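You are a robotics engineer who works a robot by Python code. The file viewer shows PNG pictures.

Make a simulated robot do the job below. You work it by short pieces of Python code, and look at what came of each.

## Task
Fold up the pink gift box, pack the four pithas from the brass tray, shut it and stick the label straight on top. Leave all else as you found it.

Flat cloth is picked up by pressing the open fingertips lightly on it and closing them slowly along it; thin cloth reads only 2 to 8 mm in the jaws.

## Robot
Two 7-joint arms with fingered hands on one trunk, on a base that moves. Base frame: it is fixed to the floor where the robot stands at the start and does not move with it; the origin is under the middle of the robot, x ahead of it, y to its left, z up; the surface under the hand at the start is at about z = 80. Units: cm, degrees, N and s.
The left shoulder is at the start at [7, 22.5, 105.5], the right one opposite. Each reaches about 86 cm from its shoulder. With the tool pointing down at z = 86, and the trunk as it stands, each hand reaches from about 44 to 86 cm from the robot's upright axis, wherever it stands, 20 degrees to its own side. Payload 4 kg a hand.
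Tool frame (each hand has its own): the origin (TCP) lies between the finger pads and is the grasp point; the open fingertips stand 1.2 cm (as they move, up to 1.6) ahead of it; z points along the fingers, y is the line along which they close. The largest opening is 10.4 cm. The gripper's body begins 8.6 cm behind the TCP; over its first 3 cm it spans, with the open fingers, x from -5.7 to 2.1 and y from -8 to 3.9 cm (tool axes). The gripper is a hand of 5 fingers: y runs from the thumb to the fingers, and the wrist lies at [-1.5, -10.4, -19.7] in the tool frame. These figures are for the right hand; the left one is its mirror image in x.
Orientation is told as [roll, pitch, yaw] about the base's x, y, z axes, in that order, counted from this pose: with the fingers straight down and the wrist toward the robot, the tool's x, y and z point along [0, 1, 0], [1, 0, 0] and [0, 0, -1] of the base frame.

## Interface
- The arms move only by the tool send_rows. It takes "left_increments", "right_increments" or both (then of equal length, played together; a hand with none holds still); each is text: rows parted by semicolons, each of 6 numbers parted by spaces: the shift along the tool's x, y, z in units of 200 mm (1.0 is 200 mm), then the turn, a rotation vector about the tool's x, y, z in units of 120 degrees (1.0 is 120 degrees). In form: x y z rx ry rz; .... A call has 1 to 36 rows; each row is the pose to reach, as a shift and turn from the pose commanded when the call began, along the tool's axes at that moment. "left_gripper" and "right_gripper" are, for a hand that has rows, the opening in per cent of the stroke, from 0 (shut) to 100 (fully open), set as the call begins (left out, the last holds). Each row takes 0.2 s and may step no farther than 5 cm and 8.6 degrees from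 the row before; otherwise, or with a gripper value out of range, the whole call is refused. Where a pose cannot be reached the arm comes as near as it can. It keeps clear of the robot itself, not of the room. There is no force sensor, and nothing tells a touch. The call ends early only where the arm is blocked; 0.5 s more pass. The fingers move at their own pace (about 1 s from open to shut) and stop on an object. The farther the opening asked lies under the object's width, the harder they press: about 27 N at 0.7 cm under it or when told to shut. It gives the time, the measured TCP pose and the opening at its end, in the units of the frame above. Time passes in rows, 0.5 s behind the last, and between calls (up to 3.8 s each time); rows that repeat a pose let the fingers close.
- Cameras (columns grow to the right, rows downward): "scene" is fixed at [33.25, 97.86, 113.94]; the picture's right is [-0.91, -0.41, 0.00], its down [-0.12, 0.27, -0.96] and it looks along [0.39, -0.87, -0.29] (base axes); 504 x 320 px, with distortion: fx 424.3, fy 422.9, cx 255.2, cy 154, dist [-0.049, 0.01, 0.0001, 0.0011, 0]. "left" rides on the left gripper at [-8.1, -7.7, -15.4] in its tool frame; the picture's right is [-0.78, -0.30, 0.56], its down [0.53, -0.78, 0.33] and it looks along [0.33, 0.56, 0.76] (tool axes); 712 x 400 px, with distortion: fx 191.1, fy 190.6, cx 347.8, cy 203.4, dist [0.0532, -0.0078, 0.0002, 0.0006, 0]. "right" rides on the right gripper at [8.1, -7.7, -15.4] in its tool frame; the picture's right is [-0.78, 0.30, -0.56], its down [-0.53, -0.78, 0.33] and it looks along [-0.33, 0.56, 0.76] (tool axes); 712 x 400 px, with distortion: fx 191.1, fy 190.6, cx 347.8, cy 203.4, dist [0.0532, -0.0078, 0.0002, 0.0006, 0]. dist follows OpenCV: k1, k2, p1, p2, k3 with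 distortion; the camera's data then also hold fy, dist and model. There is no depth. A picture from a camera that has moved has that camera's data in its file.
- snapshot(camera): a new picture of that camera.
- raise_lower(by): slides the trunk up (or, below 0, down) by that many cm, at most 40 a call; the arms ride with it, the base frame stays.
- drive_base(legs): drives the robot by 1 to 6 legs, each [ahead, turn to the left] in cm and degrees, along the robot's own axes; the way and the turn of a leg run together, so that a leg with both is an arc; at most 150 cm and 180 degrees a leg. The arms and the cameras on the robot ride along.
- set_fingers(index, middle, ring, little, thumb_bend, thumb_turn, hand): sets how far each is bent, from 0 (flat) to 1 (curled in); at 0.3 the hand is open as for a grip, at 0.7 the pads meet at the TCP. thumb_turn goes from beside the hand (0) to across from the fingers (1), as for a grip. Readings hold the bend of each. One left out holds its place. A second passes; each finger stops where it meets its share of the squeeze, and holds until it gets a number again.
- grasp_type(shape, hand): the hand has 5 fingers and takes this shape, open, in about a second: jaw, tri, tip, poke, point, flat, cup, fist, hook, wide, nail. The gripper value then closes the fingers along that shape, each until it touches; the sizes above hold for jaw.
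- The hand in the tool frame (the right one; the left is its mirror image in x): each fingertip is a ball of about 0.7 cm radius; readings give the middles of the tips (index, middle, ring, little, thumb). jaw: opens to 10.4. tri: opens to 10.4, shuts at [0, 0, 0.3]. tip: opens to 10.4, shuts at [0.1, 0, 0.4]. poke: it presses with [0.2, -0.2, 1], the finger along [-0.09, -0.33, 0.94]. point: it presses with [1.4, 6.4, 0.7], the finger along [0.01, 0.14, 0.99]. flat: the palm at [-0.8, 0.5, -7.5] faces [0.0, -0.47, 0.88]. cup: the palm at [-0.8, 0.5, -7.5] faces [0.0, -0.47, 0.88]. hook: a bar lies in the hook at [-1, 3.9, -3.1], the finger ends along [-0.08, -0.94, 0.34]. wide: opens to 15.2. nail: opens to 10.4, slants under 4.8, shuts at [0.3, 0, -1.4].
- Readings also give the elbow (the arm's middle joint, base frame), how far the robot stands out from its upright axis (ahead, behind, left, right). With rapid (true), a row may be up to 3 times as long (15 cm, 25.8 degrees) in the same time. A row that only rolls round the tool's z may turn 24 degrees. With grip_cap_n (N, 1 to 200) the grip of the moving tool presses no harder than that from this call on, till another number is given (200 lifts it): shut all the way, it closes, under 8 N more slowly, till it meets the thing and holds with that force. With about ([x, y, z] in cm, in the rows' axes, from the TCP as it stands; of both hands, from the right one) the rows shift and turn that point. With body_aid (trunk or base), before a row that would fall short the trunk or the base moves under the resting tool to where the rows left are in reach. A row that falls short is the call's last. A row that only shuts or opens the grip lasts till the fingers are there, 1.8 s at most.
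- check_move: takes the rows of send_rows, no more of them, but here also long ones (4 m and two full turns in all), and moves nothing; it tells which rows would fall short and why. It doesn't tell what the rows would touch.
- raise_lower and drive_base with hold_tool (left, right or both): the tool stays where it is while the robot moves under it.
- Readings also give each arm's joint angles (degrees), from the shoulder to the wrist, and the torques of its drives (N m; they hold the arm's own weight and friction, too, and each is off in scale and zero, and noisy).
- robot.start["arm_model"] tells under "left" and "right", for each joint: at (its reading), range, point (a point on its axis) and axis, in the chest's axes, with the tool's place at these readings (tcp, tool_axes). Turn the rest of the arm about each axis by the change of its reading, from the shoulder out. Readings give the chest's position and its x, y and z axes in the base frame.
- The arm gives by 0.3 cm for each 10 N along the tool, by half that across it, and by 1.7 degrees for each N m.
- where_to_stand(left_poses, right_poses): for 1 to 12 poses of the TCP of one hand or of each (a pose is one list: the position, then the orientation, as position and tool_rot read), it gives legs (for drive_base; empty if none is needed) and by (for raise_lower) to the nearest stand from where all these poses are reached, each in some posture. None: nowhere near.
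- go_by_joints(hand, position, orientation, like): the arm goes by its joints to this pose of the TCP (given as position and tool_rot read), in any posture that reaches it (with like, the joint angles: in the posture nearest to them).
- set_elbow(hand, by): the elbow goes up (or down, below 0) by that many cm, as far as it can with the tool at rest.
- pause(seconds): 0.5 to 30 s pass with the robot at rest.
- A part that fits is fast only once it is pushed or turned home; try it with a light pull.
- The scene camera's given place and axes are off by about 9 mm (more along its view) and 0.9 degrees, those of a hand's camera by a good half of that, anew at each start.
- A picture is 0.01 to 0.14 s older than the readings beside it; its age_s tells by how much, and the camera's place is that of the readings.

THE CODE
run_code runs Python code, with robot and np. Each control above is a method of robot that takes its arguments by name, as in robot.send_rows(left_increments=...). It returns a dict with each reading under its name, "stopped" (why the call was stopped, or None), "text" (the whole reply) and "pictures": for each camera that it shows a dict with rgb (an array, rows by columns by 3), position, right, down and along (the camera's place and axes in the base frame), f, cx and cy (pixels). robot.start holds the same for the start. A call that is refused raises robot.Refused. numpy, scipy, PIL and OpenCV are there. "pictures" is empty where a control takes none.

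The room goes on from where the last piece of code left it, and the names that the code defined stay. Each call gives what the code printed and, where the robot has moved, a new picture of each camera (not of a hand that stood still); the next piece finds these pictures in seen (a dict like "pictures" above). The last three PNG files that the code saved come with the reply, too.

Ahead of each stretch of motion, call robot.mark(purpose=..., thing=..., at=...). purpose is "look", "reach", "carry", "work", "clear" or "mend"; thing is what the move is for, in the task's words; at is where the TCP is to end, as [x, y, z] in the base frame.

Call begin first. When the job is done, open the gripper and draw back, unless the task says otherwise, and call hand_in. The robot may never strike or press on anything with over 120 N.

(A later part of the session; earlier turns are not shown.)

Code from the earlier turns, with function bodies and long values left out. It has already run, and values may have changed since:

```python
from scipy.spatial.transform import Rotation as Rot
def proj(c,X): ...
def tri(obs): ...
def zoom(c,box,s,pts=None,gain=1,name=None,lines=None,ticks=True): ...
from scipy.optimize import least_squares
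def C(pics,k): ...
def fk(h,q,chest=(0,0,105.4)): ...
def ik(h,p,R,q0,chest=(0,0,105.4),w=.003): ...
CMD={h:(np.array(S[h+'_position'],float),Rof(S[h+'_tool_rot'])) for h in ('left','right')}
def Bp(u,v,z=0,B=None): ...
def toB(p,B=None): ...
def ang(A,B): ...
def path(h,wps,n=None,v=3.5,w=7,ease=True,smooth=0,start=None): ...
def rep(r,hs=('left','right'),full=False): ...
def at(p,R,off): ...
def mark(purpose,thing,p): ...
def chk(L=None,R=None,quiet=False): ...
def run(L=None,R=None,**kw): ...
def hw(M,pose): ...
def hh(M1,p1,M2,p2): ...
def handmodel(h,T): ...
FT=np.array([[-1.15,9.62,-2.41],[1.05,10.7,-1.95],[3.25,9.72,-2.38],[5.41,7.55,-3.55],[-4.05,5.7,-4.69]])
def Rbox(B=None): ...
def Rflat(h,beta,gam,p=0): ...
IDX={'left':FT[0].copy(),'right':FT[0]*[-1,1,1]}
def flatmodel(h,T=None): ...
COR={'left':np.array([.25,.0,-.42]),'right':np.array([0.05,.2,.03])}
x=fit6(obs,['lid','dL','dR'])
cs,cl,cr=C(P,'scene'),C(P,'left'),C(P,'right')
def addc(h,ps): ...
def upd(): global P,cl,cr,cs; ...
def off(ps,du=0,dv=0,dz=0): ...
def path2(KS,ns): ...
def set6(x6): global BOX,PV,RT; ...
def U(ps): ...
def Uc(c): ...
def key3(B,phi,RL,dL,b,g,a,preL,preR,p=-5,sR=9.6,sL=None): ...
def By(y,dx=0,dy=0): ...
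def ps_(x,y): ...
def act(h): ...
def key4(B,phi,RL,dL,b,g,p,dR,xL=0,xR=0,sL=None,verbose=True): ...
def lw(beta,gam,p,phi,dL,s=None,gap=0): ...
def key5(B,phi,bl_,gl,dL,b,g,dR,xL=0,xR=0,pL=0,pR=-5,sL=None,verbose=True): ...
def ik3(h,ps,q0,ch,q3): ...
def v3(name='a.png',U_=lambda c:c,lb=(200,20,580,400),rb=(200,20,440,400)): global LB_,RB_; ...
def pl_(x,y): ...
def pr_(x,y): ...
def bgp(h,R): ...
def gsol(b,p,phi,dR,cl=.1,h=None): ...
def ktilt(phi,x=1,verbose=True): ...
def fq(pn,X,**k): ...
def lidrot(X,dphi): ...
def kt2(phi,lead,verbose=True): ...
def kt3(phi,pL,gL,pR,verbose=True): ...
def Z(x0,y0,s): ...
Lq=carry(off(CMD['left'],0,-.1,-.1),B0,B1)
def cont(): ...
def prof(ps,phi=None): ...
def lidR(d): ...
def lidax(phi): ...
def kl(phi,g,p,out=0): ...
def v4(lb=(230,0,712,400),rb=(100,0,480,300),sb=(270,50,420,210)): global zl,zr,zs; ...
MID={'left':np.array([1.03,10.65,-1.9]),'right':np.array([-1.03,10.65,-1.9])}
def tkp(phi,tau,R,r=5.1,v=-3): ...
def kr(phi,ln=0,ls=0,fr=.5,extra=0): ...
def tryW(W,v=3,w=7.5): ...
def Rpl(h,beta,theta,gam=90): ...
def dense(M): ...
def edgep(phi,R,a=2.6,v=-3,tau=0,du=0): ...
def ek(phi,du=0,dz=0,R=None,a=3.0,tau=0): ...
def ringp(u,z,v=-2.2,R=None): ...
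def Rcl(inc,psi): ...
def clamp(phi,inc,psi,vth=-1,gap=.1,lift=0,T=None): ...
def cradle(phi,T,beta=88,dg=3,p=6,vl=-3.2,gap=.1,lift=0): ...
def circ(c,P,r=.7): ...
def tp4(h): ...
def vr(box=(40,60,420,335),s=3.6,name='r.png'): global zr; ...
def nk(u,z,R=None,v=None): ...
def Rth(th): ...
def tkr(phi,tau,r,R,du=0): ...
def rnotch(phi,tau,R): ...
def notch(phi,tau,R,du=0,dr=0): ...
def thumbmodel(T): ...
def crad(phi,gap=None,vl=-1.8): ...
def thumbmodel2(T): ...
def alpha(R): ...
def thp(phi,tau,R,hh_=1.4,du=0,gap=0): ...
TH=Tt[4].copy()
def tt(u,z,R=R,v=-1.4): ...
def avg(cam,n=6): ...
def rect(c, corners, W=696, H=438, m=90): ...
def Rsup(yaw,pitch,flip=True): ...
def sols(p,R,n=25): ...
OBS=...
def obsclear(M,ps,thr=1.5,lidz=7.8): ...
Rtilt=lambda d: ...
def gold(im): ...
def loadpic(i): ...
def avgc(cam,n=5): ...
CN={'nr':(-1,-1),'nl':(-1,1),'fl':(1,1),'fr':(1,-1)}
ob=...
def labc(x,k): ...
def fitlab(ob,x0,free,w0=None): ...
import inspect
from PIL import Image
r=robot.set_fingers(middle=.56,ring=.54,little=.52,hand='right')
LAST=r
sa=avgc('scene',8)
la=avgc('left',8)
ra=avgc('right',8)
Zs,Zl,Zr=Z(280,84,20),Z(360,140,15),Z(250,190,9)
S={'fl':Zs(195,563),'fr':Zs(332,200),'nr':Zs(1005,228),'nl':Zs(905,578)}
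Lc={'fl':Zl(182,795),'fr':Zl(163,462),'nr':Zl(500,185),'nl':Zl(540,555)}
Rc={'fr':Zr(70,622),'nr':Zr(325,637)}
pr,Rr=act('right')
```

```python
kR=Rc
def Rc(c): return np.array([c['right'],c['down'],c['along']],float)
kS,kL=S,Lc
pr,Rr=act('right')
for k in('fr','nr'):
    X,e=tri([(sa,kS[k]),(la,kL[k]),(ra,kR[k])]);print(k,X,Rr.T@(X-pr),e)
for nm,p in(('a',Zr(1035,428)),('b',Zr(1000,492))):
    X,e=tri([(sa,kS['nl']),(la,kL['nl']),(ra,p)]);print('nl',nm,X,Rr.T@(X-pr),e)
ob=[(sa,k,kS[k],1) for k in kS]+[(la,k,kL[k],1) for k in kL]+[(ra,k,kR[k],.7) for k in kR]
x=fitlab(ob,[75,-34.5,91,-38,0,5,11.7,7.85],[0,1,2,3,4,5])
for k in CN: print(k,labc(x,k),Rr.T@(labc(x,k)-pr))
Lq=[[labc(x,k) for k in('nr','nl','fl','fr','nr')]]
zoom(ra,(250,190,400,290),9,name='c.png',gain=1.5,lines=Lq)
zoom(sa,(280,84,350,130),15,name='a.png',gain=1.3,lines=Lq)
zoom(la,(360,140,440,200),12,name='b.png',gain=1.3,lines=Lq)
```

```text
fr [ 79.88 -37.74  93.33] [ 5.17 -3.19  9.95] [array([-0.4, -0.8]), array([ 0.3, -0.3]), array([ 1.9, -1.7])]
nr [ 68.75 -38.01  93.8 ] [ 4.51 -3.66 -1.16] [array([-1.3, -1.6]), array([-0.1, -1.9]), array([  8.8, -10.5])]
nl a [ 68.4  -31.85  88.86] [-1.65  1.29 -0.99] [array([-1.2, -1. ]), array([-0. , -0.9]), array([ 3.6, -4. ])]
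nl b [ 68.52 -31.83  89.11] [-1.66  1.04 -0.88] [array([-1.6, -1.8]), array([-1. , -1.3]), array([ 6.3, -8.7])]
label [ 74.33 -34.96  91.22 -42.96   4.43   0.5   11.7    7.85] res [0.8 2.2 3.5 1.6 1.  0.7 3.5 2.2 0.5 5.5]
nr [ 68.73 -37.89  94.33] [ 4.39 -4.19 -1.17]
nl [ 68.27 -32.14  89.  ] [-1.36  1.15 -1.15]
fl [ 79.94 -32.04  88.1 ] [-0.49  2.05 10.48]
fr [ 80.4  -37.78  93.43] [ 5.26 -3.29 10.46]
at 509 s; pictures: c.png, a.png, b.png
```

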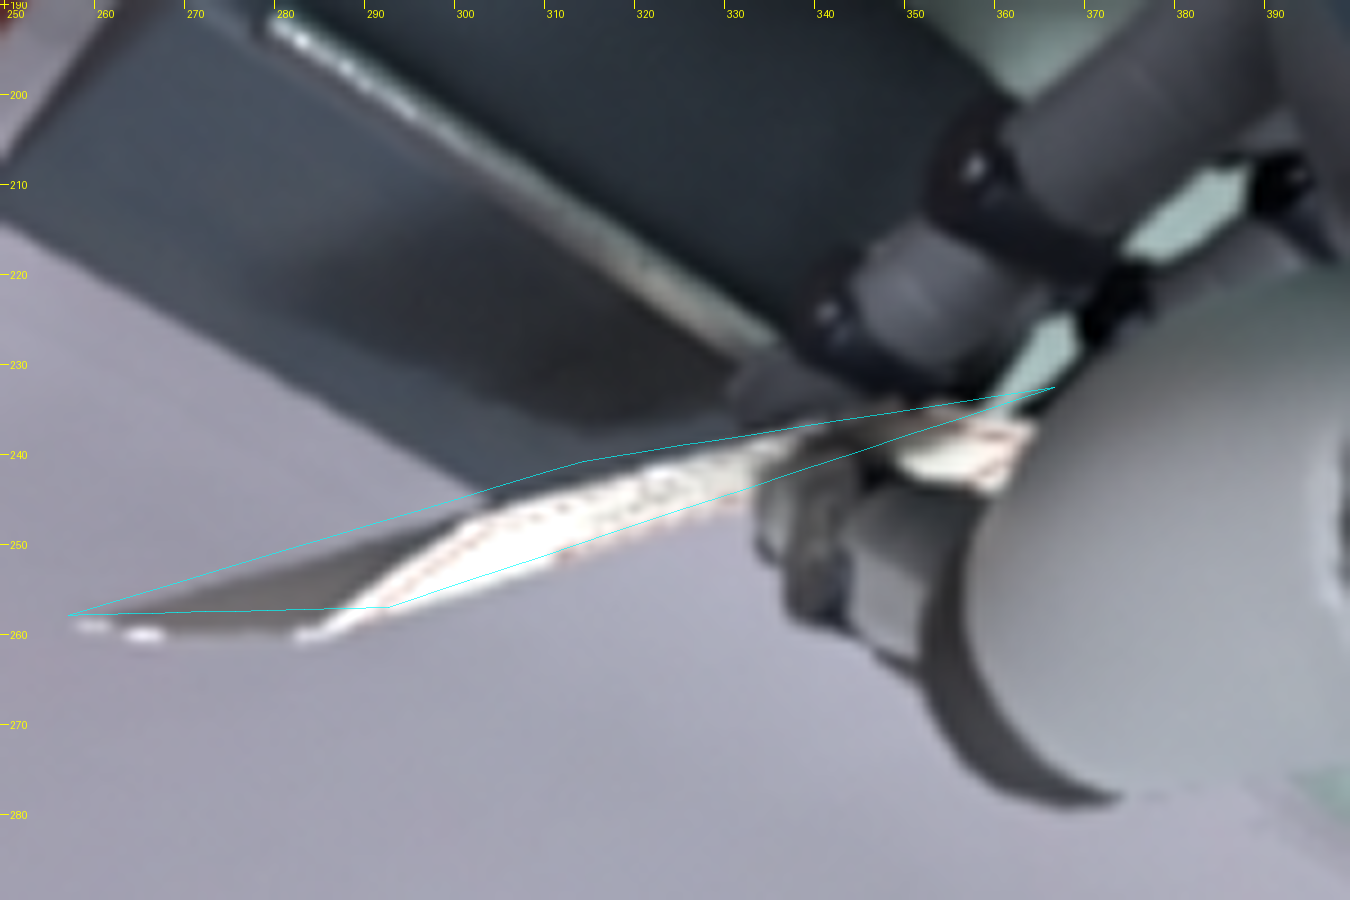

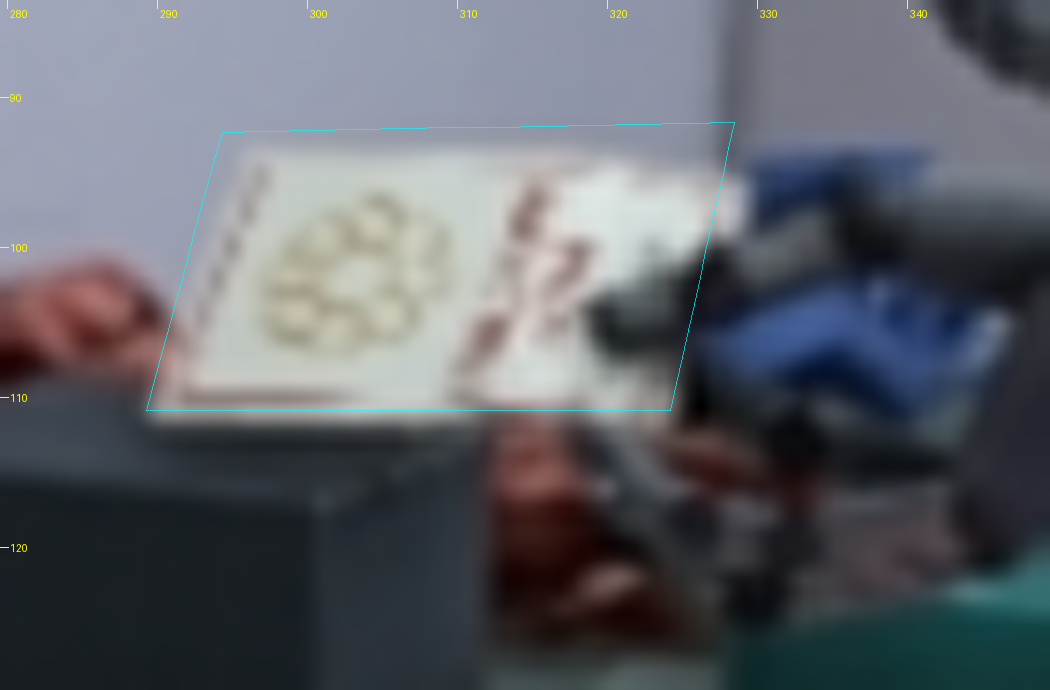

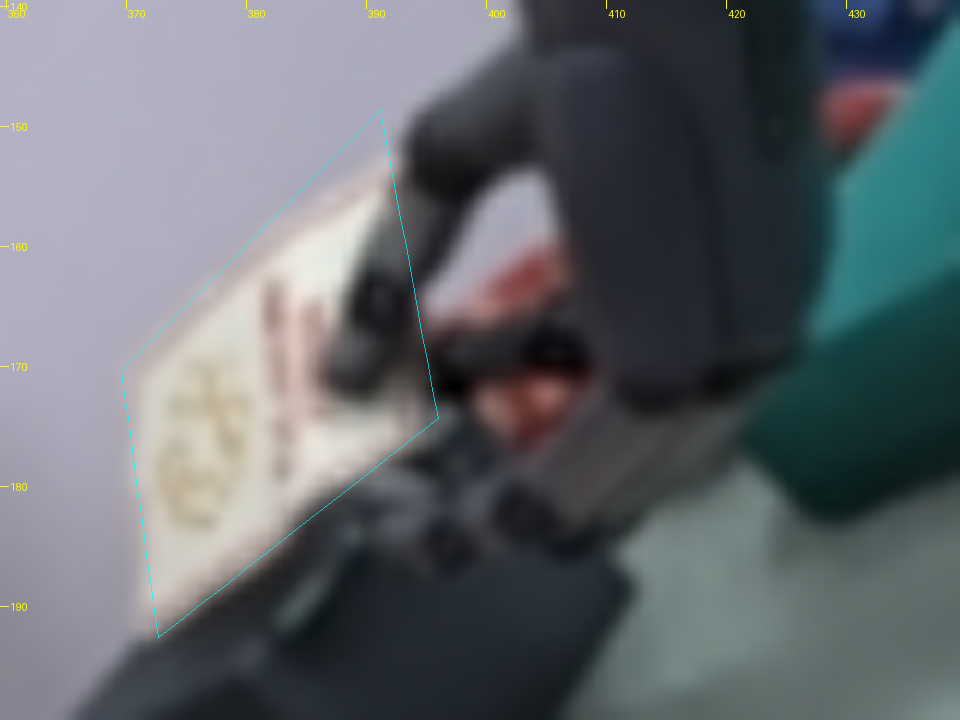

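```python
kR['nr']=Zr(478,520);kR['nl']=Zr(1035,428)
for k in('fr','nr','nl'):
    X,e=tri([(sa,kS[k]),(la,kL[k]),(ra,kR[k])]);print(k,X,Rr.T@(X-pr),e)
ob=[(sa,k,kS[k],1) for k in kS]+[(la,k,kL[k],1) for k in kL]+[(ra,k,kR[k],.5) for k in kR]
x=fitlab(ob,[75,-34.5,91,-38,0,5,11.7,7.85],[0,1,2,3,4,5])
for k in CN: print(k,labc(x,k),Rr.T@(labc(x,k)-pr))
x2=fitlab(ob,x,[0,1,2,3,4,5,6,7])
# far edge only
f=lambda y:np.concatenate([proj(sa,y[:3])-kS['fl'],proj(la,y[:3])-kL['fl'],proj(sa,y[3:])-kS['fr'],proj(la,y[3:])-kL['fr'],.7*(proj(ra,y[3:])-kR['fr']),[5*(np.linalg.norm(y[:3]-y[3:])-7.8)]])
s=least_squares(f,np.r_[labc(x,'fl'),labc(x,'fr')]);print(s.x,s.fun);d=s.x[3:]-s.x[:3];print(np.degrees(np.arctan2(d[2],-d[1])),np.degrees(np.arctan2(d[0],np.hypot(d[1],d[2]))))
```

```text
fr [ 79.88 -37.74  93.33] [ 5.17 -3.19  9.95] [array([-0.4, -0.8]), array([ 0.3, -0.3]), array([ 1.9, -1.7])]
nr [ 68.41 -37.52  93.42] [ 3.99 -3.27 -1.46] [array([-0.7, -0.2]), array([ 0.8, -0.6]), array([1.3, 0.4])]
nl [ 68.4  -31.85  88.86] [-1.65  1.29 -0.99] [array([-1.2, -1. ]), array([-0. , -0.9]), array([ 3.6, -4. ])]
label [ 74.17 -34.69  90.97 -38.26   1.48  -1.05  11.7    7.85] res [1.6 0.9 0.7 1.3 0.4 0.5 1.7 0.3 1.4 0.6 4. ]
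nr [ 68.33 -37.66  93.55] [ 4.13 -3.41 -1.56]
nl [ 68.31 -31.5   88.7 ] [-2.01  1.46 -1.05]
fl [ 80.01 -31.71  88.39] [-0.81  1.75 10.58]
fr [ 80.02 -37.88  93.25] [ 5.32 -3.12 10.08]
label [ 74.26 -34.78  90.98 -39.55   0.99  -0.96  11.44   7.51] res [1.9 0.9 1.1 1.8 0.6 0.3 0.7 0.  1.4 0.4 3. ]
[ 80.01 -31.99  88.15  79.97 -37.78  93.45] [-0.27 -0.94  0.68  0.22 -0.59 -1.15 -0.02 -0.48  0.57 -0.61  0.23]
42.397670909880084 -0.30310115717933334
at 509 s; pictures: none, as the robot has not moved
```

```python
OBS.pop('label',None)
Rlab=Rot.from_euler('xyz',[-39.5,1.2,-0.8],degrees=True).as_matrix();clab=np.array([74.17,-34.72,90.97])
RL_t=Rr.T@Rlab; FE_t=Rr.T@(clab+Rlab@[5.85,0,0]-pr); print(RL_t,FE_t)
def place(tilt,dz=0,du=0,dv=0,roll=0,yaw=0):
    RLw=Rbox()@Rot.from_euler('xyz',[roll,tilt,yaw],degrees=True).as_matrix()
    R_=RLw@RL_t.T
    return at(Bp(5.95+du,-2+dv,7.8+dz),R_,FE_t)
print([ (j['range']) for j in robot.start['arm_model']['right']['joints']] if 'joints' in robot.start['arm_model']['right'] else robot.start['arm_model']['right'])
```

```text
[[ 0.1  -0.77 -0.63]
 [ 0.02  0.64 -0.77]
 [ 1.    0.06  0.08]] [ 2.26 -0.71 10.33]
{'at': [72.72, 59.52, -33.27, 130.59, 74.85, -110.36, 55.43], 'range': [[-66.0, 170.0], [-23.0, 147.0], [-147.0, 147.0], [2.0, 144.0], [-164.0, 164.0], [-115.0, 115.0], [-172.0, 172.0]], 'point': [[6.98, -15.5, 0.01], [6.98, -22.5, 0.01], [11.78, -31.03, -1.48], [24.37, -50.38, -3.64], [28.16, -43.67, 2.91], [32.71, -27.39, 15.51], [36.02, -27.4, 11.12]], 'axis': [[0.0, -1.0, 0.0], [-0.2968, 0.0, -0.9549], [0.4843, -0.8619, -0.1505], [-0.5252, -0.424, 0.7378], [0.2162, 0.7721, 0.5976], [0.6572, -0.5677, 0.4957], [0.6017, -0.0009, -0.7987]], 'slides': [False, False, False, False, False, False, False], 'tcp': [43.16, -25.91, -4.22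], 'tool_axes': [[0.0009, 1.0, -0.0004], [1.0, -0.0009, -0.0001], [-0.0001, -0.0004, -1.0]]}
at 509 s; pictures: none, as the robot has not moved
```

```python
MR=handmodel('right',np.array(LAST['right_fingertips']))
ch=np.array(LAST['chest position']);qr=np.array(LAST['right_joint angles'])
for tilt in(10,15,20,25):
  for roll in(0,-10):
    ps=place(tilt,roll=roll);q,e=ik('right',*ps,qr,chest=ch)
    print(tilt,roll,toB(ps[0]).round(1),q.round(0),round(e,2),'elbow',np.round(fk('right',q,ch)[2],0) if np.ndim(fk('right',q,ch)[2])==1 else '',obsclear(MR,ps,3,7.95))
X=hw(MR,(pr,Rr))
zoom(ra,(250,130,520,330),5,name='c.png',gain=1.5,pts=np.c_[X,MR['r']][[i for i,n in enumerate(MR['n']) if n in('idx','idx2','th','mid')]])
zoom(la,(360,130,440,200),12,name='b.png',gain=1.5,pts=np.c_[X,MR['r']][[i for i,n in enumerate(MR['n']) if n in('idx','idx2','th','mid','lit','lit2')]])
```

```text
10 0 [-4.4 -0.5  9.7] [ 20.  -4. -56. 112. -30. -89. -85.] 0.0 elbow  {'box-idx2': -0.9}
10 -10 [-4.4 -0.5  9.4] [ 25.  -4. -59. 110. -26. -97. -90.] 0.0 elbow  {'box-idx': -0.9}
15 0 [-4.2 -0.5 10.6] [ 23.  -5. -54. 113. -24. -93. -86.] 0.0 elbow  {'box-idx2': -0.6}
15 -10 [-4.2 -0.5 10.3] [  28.   -5.  -57.  111.  -19. -101.  -89.] 0.0 elbow  {'box-idx2': -0.8}
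20 0 [-3.9 -0.5 11.5] [ 26.  -6. -52. 114. -17. -98. -85.] 0.0 elbow  {'box-idx2': 0.6}
20 -10 [-4.  -0.5 11.2] [  31.   -5.  -54.  111.  -12. -105.  -88.] 0.0 elbow  {'box-idx2': 0.2}
25 0 [-3.5 -0.5 12.3] [  34.   -2.  -53.  114.   -5. -103.  -77.] 0.01 elbow  {'box-idx2': 1.7}
25 -10 [-3.6 -0.5 12.1] [  35.   -6.  -52.  111.   -4. -108.  -87.] 0.0 elbow  {'box-idx2': 1.3}
at 509 s; pictures: c.png, b.png
```

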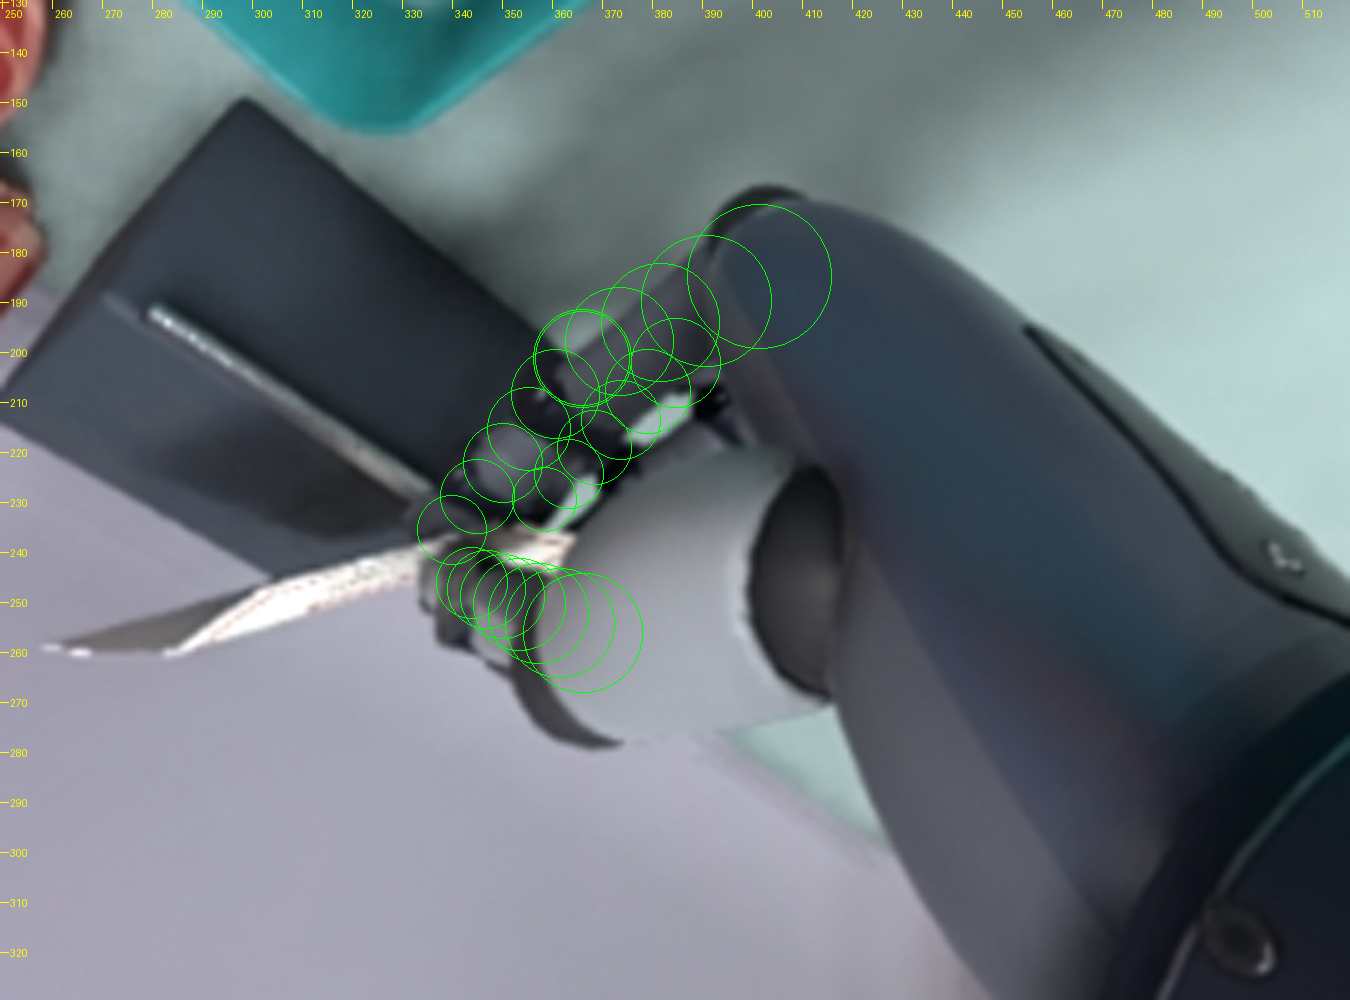

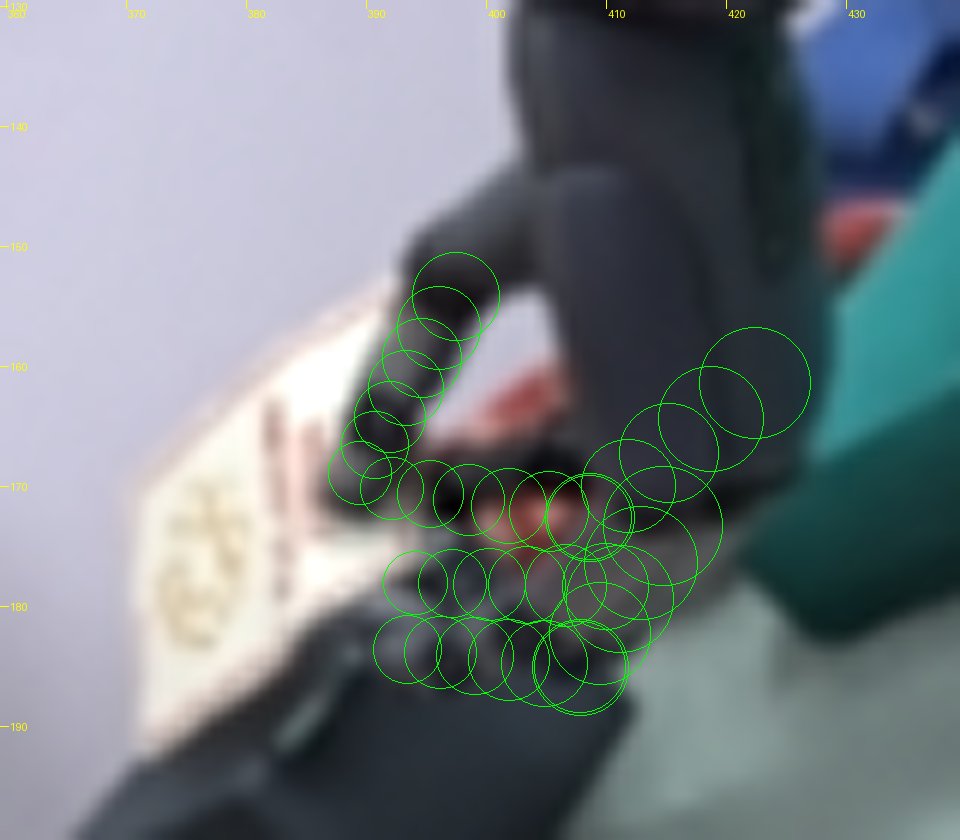

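```python
print(FT,MID,IDX,COR)
ML=flatmodel('left');MW=handmodel('left',np.array(LAST['left_fingertips'])*[-1,1,1])
PL=place(19)
ql=np.array(LAST['left_joint angles'])
for be,ga,p in[(62,90,28),(75,90,28),(75,80,30),(90,90,30),(75,90,40),(50,90,30),(62,80,35)]:
    Rf=Rflat('left',be,ga,p);ps=at(Bp(4.6,-2,8.5),Rf,MID)
    T=toB(np.array([ps[0]+Rf@t for t in FT]))
    q,e=ik('left',*ps,ql,chest=ch)
    print(be,ga,p,hh(ML,ps,MR,PL),obsclear(ML,ps,1,7.8),q.round(0),round(e,2));print('   ',T.round(1).tolist())
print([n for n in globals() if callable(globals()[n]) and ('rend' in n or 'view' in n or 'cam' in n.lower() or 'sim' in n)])
```

```text
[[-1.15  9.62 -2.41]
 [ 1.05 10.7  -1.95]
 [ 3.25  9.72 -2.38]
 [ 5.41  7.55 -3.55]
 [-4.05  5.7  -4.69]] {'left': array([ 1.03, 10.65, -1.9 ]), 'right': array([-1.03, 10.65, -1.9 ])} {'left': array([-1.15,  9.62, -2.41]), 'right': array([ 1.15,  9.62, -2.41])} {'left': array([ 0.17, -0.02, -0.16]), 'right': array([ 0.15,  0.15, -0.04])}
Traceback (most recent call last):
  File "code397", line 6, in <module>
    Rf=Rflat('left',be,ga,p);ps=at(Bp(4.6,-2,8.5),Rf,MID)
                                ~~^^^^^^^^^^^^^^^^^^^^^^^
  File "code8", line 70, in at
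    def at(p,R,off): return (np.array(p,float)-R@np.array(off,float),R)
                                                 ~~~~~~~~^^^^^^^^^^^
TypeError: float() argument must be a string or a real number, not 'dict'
at 509 s; pictures: none, as the robot has not moved
```

```python
for be,ga,p in[(62,90,28),(75,90,28),(75,80,30),(90,90,30),(75,90,40),(50,90,30),(62,80,35)]:
    Rf=Rflat('left',be,ga,p);ps=at(Bp(4.6,-2,8.5),Rf,MID['left'])
    T=toB(np.array([ps[0]+Rf@t for t in FT]))
    q,e=ik('left',*ps,ql,chest=ch)
    print(be,ga,p,hh(ML,ps,MR,PL),obsclear(ML,ps,1,7.8),q.round(0),round(e,2));print('   ',T.round(1).tolist())
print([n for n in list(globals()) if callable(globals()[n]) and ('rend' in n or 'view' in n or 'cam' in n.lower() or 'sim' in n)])
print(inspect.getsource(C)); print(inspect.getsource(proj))
```

```text
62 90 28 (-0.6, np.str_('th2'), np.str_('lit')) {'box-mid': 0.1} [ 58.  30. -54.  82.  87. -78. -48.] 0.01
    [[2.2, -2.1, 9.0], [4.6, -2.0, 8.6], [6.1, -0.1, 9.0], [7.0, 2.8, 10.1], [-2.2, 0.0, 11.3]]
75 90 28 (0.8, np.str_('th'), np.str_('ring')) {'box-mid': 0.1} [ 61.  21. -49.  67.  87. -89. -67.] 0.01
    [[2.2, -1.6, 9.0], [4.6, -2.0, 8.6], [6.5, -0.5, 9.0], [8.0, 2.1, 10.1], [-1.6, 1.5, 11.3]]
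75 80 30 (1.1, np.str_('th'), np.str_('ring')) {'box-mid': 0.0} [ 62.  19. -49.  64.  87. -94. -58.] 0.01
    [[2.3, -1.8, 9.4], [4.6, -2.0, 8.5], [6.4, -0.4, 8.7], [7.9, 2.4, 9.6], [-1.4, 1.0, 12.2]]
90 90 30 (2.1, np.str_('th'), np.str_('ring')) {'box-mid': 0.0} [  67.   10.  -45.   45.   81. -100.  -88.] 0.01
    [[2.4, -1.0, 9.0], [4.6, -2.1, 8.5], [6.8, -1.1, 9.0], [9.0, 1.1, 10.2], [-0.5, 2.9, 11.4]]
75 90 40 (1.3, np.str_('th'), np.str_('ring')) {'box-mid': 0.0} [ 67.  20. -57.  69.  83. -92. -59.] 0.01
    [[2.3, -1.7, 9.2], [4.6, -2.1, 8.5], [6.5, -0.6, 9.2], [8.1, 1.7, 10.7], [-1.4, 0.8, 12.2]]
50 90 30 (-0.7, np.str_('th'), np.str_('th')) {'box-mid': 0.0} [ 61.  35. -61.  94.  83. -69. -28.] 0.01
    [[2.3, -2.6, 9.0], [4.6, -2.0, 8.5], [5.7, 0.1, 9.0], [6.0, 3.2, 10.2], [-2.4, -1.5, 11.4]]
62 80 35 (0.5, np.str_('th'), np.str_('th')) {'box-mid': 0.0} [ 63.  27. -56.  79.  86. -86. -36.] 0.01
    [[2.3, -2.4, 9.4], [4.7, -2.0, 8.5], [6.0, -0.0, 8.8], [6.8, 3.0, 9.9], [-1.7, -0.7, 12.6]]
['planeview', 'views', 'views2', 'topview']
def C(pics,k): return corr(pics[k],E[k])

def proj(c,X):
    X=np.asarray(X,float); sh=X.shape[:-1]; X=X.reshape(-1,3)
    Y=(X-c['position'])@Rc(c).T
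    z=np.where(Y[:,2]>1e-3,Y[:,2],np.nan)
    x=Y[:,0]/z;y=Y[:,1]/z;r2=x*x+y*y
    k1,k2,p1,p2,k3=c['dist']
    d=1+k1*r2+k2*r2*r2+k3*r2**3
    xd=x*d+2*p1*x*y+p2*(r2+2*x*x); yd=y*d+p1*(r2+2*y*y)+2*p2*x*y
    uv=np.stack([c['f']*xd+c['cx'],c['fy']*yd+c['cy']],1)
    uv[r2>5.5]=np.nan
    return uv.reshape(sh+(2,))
at 509 s; pictures: none, as the robot has not moved
```

```python
def relcam(c,ps):
    p,R_=ps;return dict(pos=R_.T@(np.array(c['position'])-p),ax=Rc(c)@R_)
RELc={'left':relcam(cl,act('left')),'right':relcam(cr,act('right'))}
def vcam(h,ps):
    c=dict(cl if h=='left' else cr);rl=RELc[h];A=rl['ax']@ps[1].T
    c.update(position=ps[0]+ps[1]@rl['pos'],right=A[0],down=A[1],along=A[2],rgb=np.full((400,712,3),60.));return c
def labw(ps):
    c=ps[0]+ps[1]@FE_t;A=ps[1]@RL_t
    return [c+A@[a,b,0] for a,b in[(0,3.92),(0,-3.92),(-11.7,-3.92),(-11.7,3.92),(0,3.92)]]
lid=[Bp(a,b,7.9) for a,b in[(-7,-11),(-7,11),(7.25,11),(7.25,-11),(-7,-11)]]
def vview(h,psL,psR,box=(150,50,560,400),s=1.6):
    c=vcam(h,psL if h=='left' else psR)
    pts=np.r_[np.c_[hw(ML,psL),ML['r']],np.c_[hw(MR,psR),MR['r']]]
    pts=pts[(pts[:,:3]-c['position'])@c['along']>2]
    return zoom(c,box,s,pts=pts,lines=[lid,labw(psR)],ticks=False)
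HOV=place(19,dz=2.5)
c_=[(80,82,35,(4.6,5,14)),(80,82,35,(6,4,12)),(80,82,35,(8,0,14)),(80,70,35,(6,5,14))]
ims=[]
for be,ga,p,b in c_:
    ps=at(Bp(*b),Rflat('left',be,ga,p),MID['left']);ims.append(np.array(vview('left',ps,HOV)));print(toB(vcam('left',ps)['position']).round(1),hh(ML,ps,MR,HOV))
Image.fromarray(np.vstack([np.hstack(ims[:2]),np.hstack(ims[2:])])).save('a.png')
vview('right',ps,HOV,(100,50,612,400),2).save('b.png')
```

```text
[-6.7 18.9 30.2] (4.8, np.str_('th'), np.str_('lit'))
[-5.3 17.9 28.2] (4.7, np.str_('th'), np.str_('lit'))
[-3.3 13.9 30.2] (5.8, np.str_('th'), np.str_('ring'))
[-4.  18.1 31.6] (6.1, np.str_('th'), np.str_('lit'))
at 509 s; pictures: a.png, b.png
```

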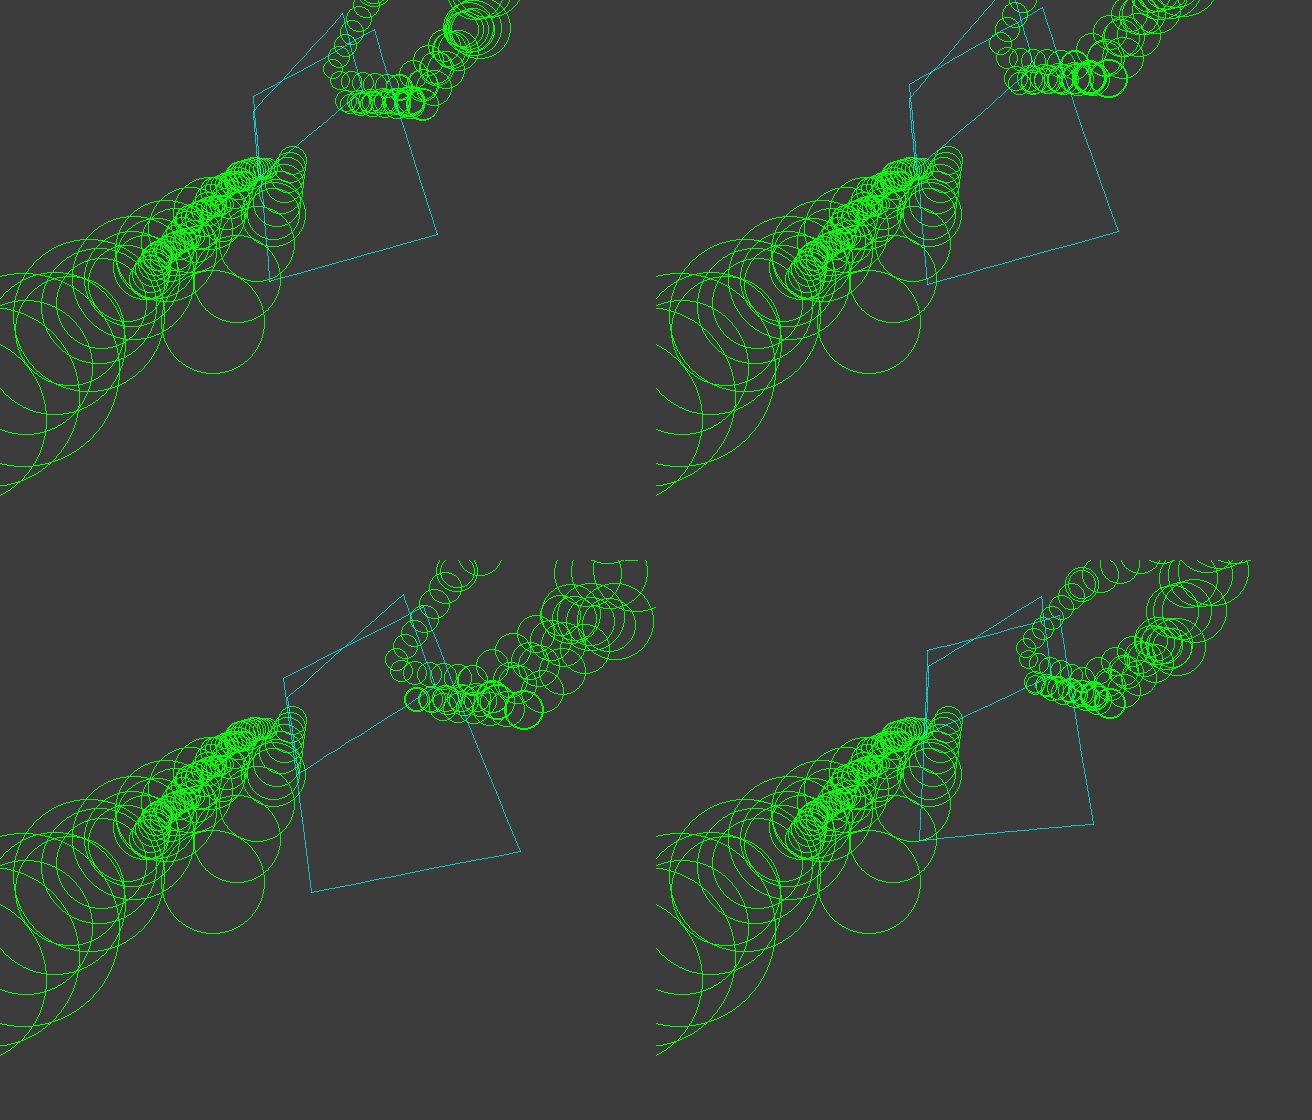

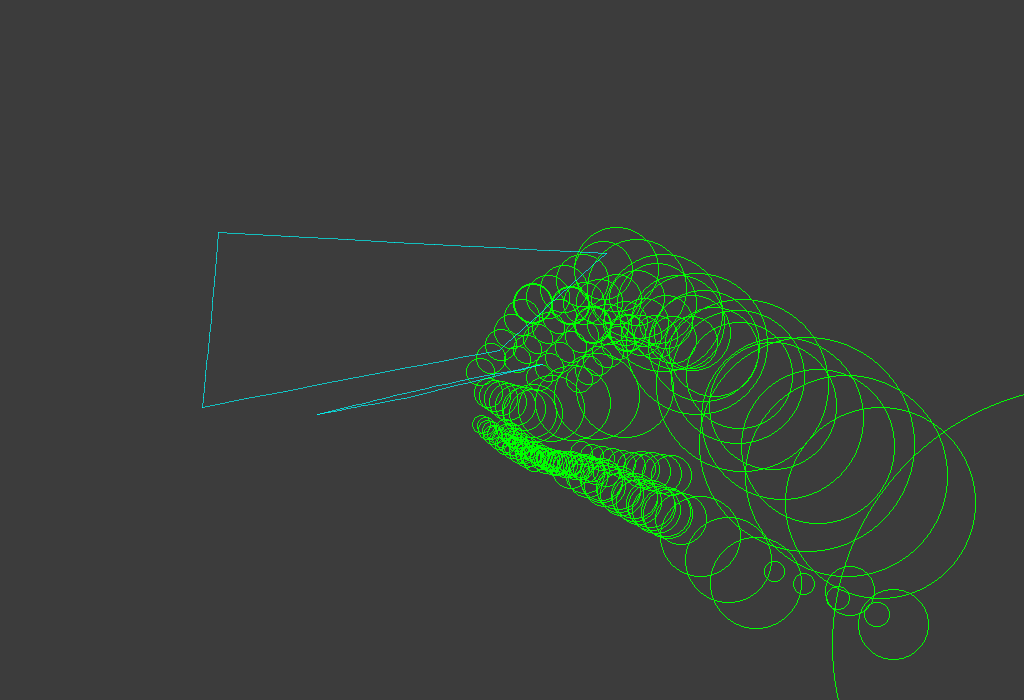

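```python
RF=Rflat('left',80,82,35)
WAIT=at(Bp(9.5,1.5,13.5),RF,MID['left']);PRESS=at(Bp(4.6,-2,8.5),RF,MID['left'])
print(ang(CMD['left'][1],RF),toB(WAIT[0]),toB(CMD['left'][0]))
up=off(CMD['left'],dz=2.6)
Lp=path('left',[up,addc('left',WAIT)],v=2.5,w=6,smooth=.5)
print(len(Lp));chk(Lp,None)
for p_ in Lp: print(toB(p_[0]).round(1),toB(p_[0]+p_[1]@TH).round(1),obsclear(MW,p_,3))
print(ik('left',*WAIT,ql,chest=ch), ik('left',*PRESS,ql,chest=ch),hh(ML,PRESS,MR,PL))
vview('left',WAIT,HOV,(150,20,560,400),2.5).save('a.png')
```

```text
71.97085631402337 [ 5.72 11.68 13.02] [ 1.08 -3.59 12.85]
15
15 rows: every row is in reach
[ 1.1 -3.6 14.1] [-5.  -0.   9.1] {'box-th': 0.8}
[ 1.2 -3.1 15.3] [-4.8  0.7 10.7] {'box-th': 2.3}
[ 1.6 -1.9 15.2] [-4.4  2.6 11. ] {'box-th': 2.7}
[ 2.  -0.6 15. ] [-4.   4.3 11.4] {}
[ 2.4  0.6 14.7] [-3.5  6.1 11.8] {}
[ 2.8  1.8 14.5] [-2.9  7.8 12.3] {}
[ 3.2  3.  14.3] [-2.2  9.5 12.7] {}
[ 3.5  4.3 14.1] [-1.5 11.1 13.1] {}
[ 3.9  5.5 13.9] [-0.7 12.7 13.5] {}
[ 4.3  6.7 13.7] [ 0.1 14.2 13.9] {}
[ 4.7  7.9 13.5] [ 1.  15.6 14.3] {}
[ 5.1  9.2 13.3] [ 2.  17.  14.7] {}
[ 5.5 10.4 13.1] [ 3.  18.3 15. ] {'shelf-wrist': 2.0}
[ 5.7 11.3 12.9] [ 3.8 19.3 15.3] {'shelf-wrist': 0.8}
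[ 5.9 11.7 12.9] [ 4.1 19.7 15.4] {'shelf-wrist': 0.4}
(array([  78.56,    3.62,  -40.24,   28.29,   72.  , -102.79,  -78.8 ]), np.float64(0.023276370987471446)) (array([ 66.18,  16.07, -51.06,  59.47,  83.93, -96.88, -63.4 ]), np.float64(0.009621777007930796)) (1.6, np.str_('th'), np.str_('ring'))
at 509 s; pictures: scene, a.png
```

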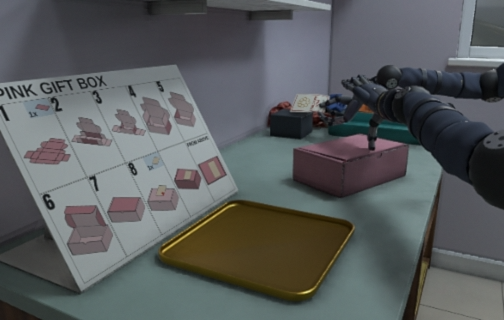

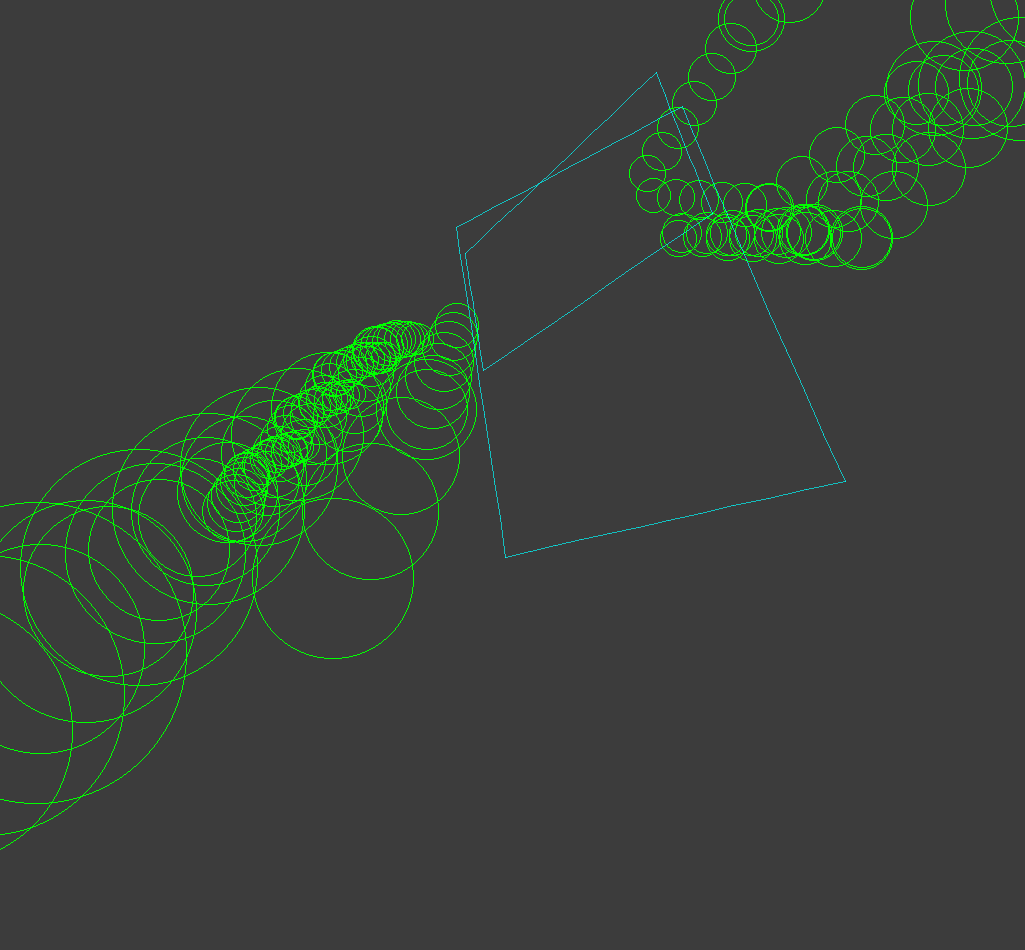

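```python
c_=[(66,85,30,(5.5,6,13)),(66,85,30,(9.5,0,13)),(60,85,30,(10.5,0,13)),(70,82,30,(6,5,12.5))]
ims=[]
for be,ga,p,b in c_:
    ps=at(Bp(*b),Rflat('left',be,ga,p),MID['left']);ims.append(np.array(vview('left',ps,HOV,(150,0,560,350))));print(toB(vcam('left',ps)['position']).round(1),hh(ML,ps,MR,HOV),obsclear(ML,ps,8),obsclear(MW,ps,8),ik('left',*ps,ql,chest=ch)[0].round(0))
print(obsclear(ML,PRESS,8))
Image.fromarray(np.vstack([np.hstack(ims[:2]),np.hstack(ims[2:])])).save('a.png')
```

```text
[-9.6 18.1 27.4] (4.3, np.str_('th'), np.str_('lit')) {'shelf-wrist': 6.5, 'box-mid': 4.5} {'shelf-wrist': 6.5, 'box-mid': 4.0} [ 66.  26. -45.  63.  88. -94. -59.]
[-5.6 12.1 27.4] (5.6, np.str_('th'), np.str_('ring')) {'shelf-wrist': 5.7, 'box-mid': 5.0} {'shelf-wrist': 5.7, 'box-mid': 4.1} [ 68.  17. -47.  59.  84. -91. -55.]
[-5.8 10.5 27.4] (6.0, np.str_('th2'), np.str_('lit')) {'shelf-wrist': 6.7, 'box-idx': 5.3} {'shelf-wrist': 6.7, 'box-mid': 4.3} [ 67.  19. -49.  64.  84. -87. -47.]
[-8.  18.  27.3] (4.4, np.str_('th'), np.str_('lit')) {'shelf-wrist': 5.5, 'box-mid': 4.0} {'shelf-wrist': 5.5, 'box-mid': 3.5} [ 67.  21. -44.  56.  86. -97. -62.]
{'table-mid': 7.8, 'box-mid': 0.0}
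at 509 s; pictures: a.png
```

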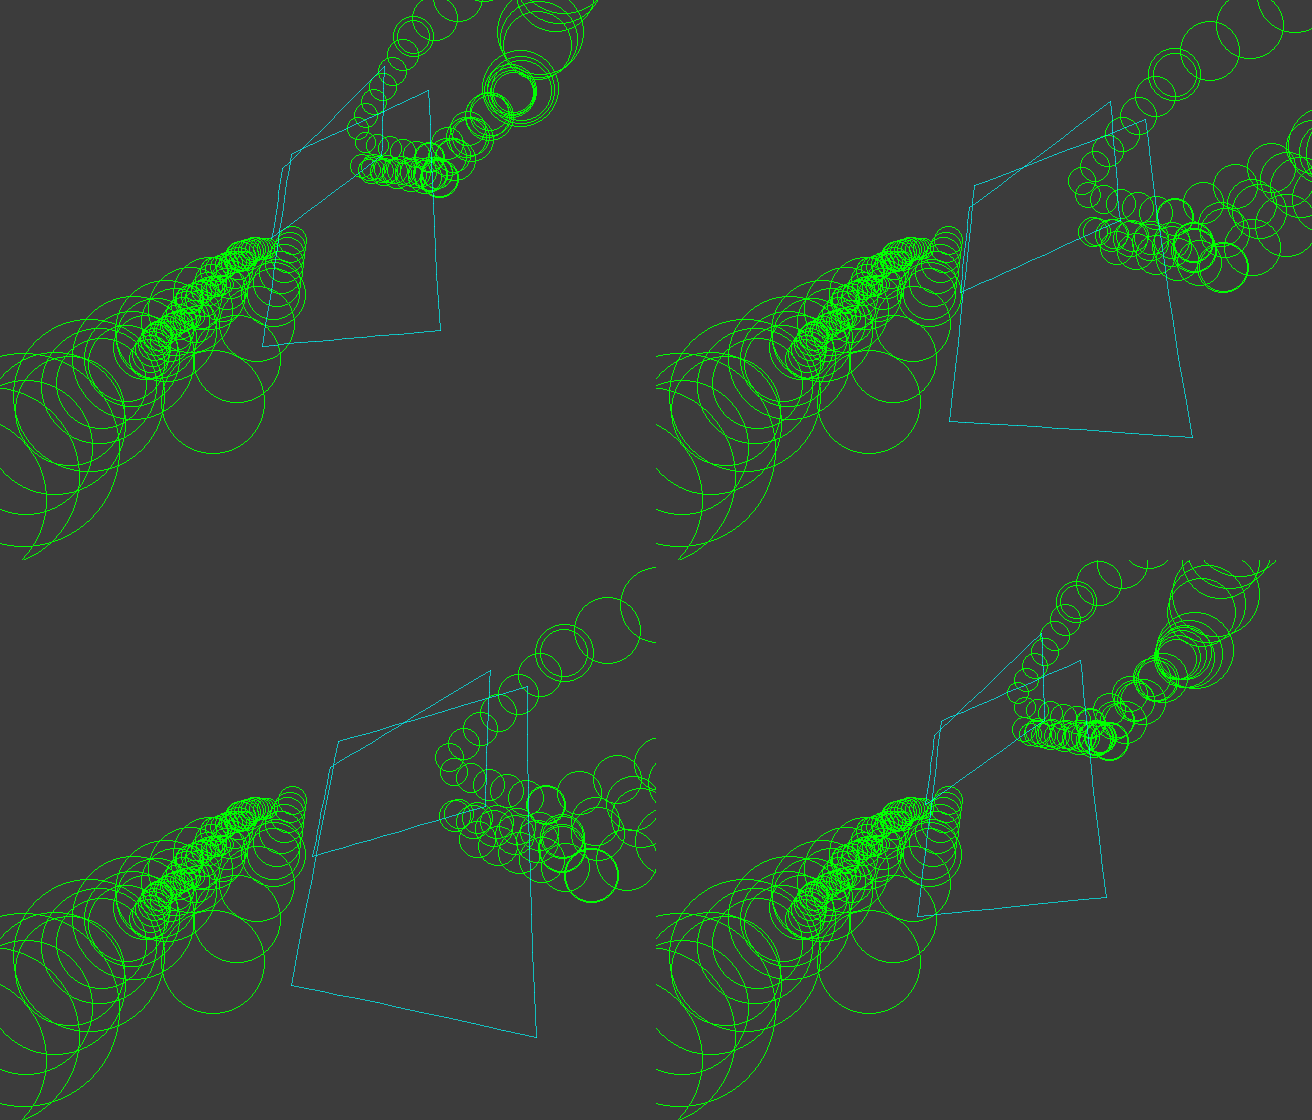

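```python
WAIT=at(Bp(10.2,0.3,13),Rflat('left',62,85,30),MID['left'])
Lp=path('left',[off(CMD['left'],dz=2.6),addc('left',WAIT)],v=2.5,w=6,smooth=.5)
print([obsclear(MW,p_,3) for p_ in Lp])
mark('clear','pink gift box',WAIT[0])
r=run(Lp,None);rep(r)
r=robot.grasp_type(shape='flat',hand='left');LAST=r;print(r['stopped'],r['left_fingertips'],r['right_fingertips'])
upd()
sa=avgc('scene',6);la=avgc('left',6)
zoom(sa,(270,80,430,210),8,name='a.png',gain=1.3)
zoom(la,(250,40,560,360),4,name='b.png',gain=1.3,lines=[lid])
```

```text
[{'box-th': 0.7}, {'box-th': 2.2}, {'box-th': 2.4}, {'box-th': 2.7}, {'box-th': 2.9}, {}, {}, {}, {}, {}, {}, {}, {}]
t 512.3 chest [-2.08, 0.04, 114.35]
left pos [59.23  7.96 91.39] err [-0.26  0.02  0.12] rot err [ 0.19 -0.32  0.07] open 15.2 wide elbow [35.68, 29.12, 124.57]
   q [111.4, 13.5, -144.8, 62.5, -2.5, 53.5, 99.4] tq [20.02, -1.45, 4.19, -3.46, 0.63, -0.13, 0.15]
   bend [0.14, 0.16, 0.13, 0.0, 0.0, 1.0] tips [[-0.56, 8.31, -1.55], [1.07, 8.33, -1.33], [2.67, 8.4, -1.62], [4.52, 7.67, -3.65], [0.07, -8.42, -1.59]]
   tips in box [[7.55, 1.47, 12.78], [8.94, 2.27, 12.45], [10.37, 3.03, 12.62], [11.75, 4.61, 14.54], [-0.39, 16.2, 13.33]]
t 512.3 chest [-2.08, 0.04, 114.35]
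left pos [59.23  7.96 91.39] err [-0.26  0.02  0.12] rot err [ 0.19 -0.32  0.07] open 15.2 wide elbow [35.68, 29.12, 124.57]
   q [111.4, 13.5, -144.8, 62.5, -2.5, 53.5, 99.4] tq [20.02, -1.45, 4.19, -3.46, 0.63, -0.13, 0.15]
   bend [0.14, 0.16, 0.13, 0.0, 0.0, 1.0] tips [[-0.56, 8.31, -1.55], [1.07, 8.33, -1.33], [2.67, 8.4, -1.62], [4.52, 7.67, -3.65], [0.07, -8.42, -1.59]]
   tips in box [[7.55, 1.47, 12.78], [8.94, 2.27, 12.45], [10.37, 3.03, 12.62], [11.75, 4.61, 14.54], [-0.39, 16.2, 13.33]]
right pos [ 69.62 -33.45  90.07] err [ 0.02 -0.3  -0.12] rot err [ 0.05  0.09 -0.3 ] open 0.01 fingers elbow [21.4, -45.99, 98.22]
   q [42.4, 48.0, -43.4, 89.6, 35.9, -48.1, -149.2] tq [13.29, 6.83, 7.32, 2.24, -0.23, 1.31, -0.15]
   bend [0.71, 0.62, 0.65, 0.6, 0.67, 1.0] tips [[0.61, 0.06, 0.37], [-1.14, 1.75, 0.24], [-2.69, 1.45, 0.01], [-4.34, 2.18, -0.99], [-0.1, -0.78, 0.18]]
   tips in box [[31.97, -23.98, 10.09], [30.95, -22.54, 8.4], [29.96, -21.33, 8.7], [28.25, -20.43, 7.98], [31.44, -23.46, 10.93]]
None [[-1.2, 9.52, -2.34], [1.06, 10.35, -1.74], [3.23, 9.57, -2.19], [5.38, 7.61, -3.58], [-5.42, 4.91, -4.65]] [[0.61, 0.06, 0.37], [-1.14, 1.75, 0.24], [-2.69, 1.45, 0.01], [-4.34, 2.18, -0.99], [-0.1, -0.78, 0.18]]
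at 513 s; pictures: scene, right, left, a.png, b.png
```

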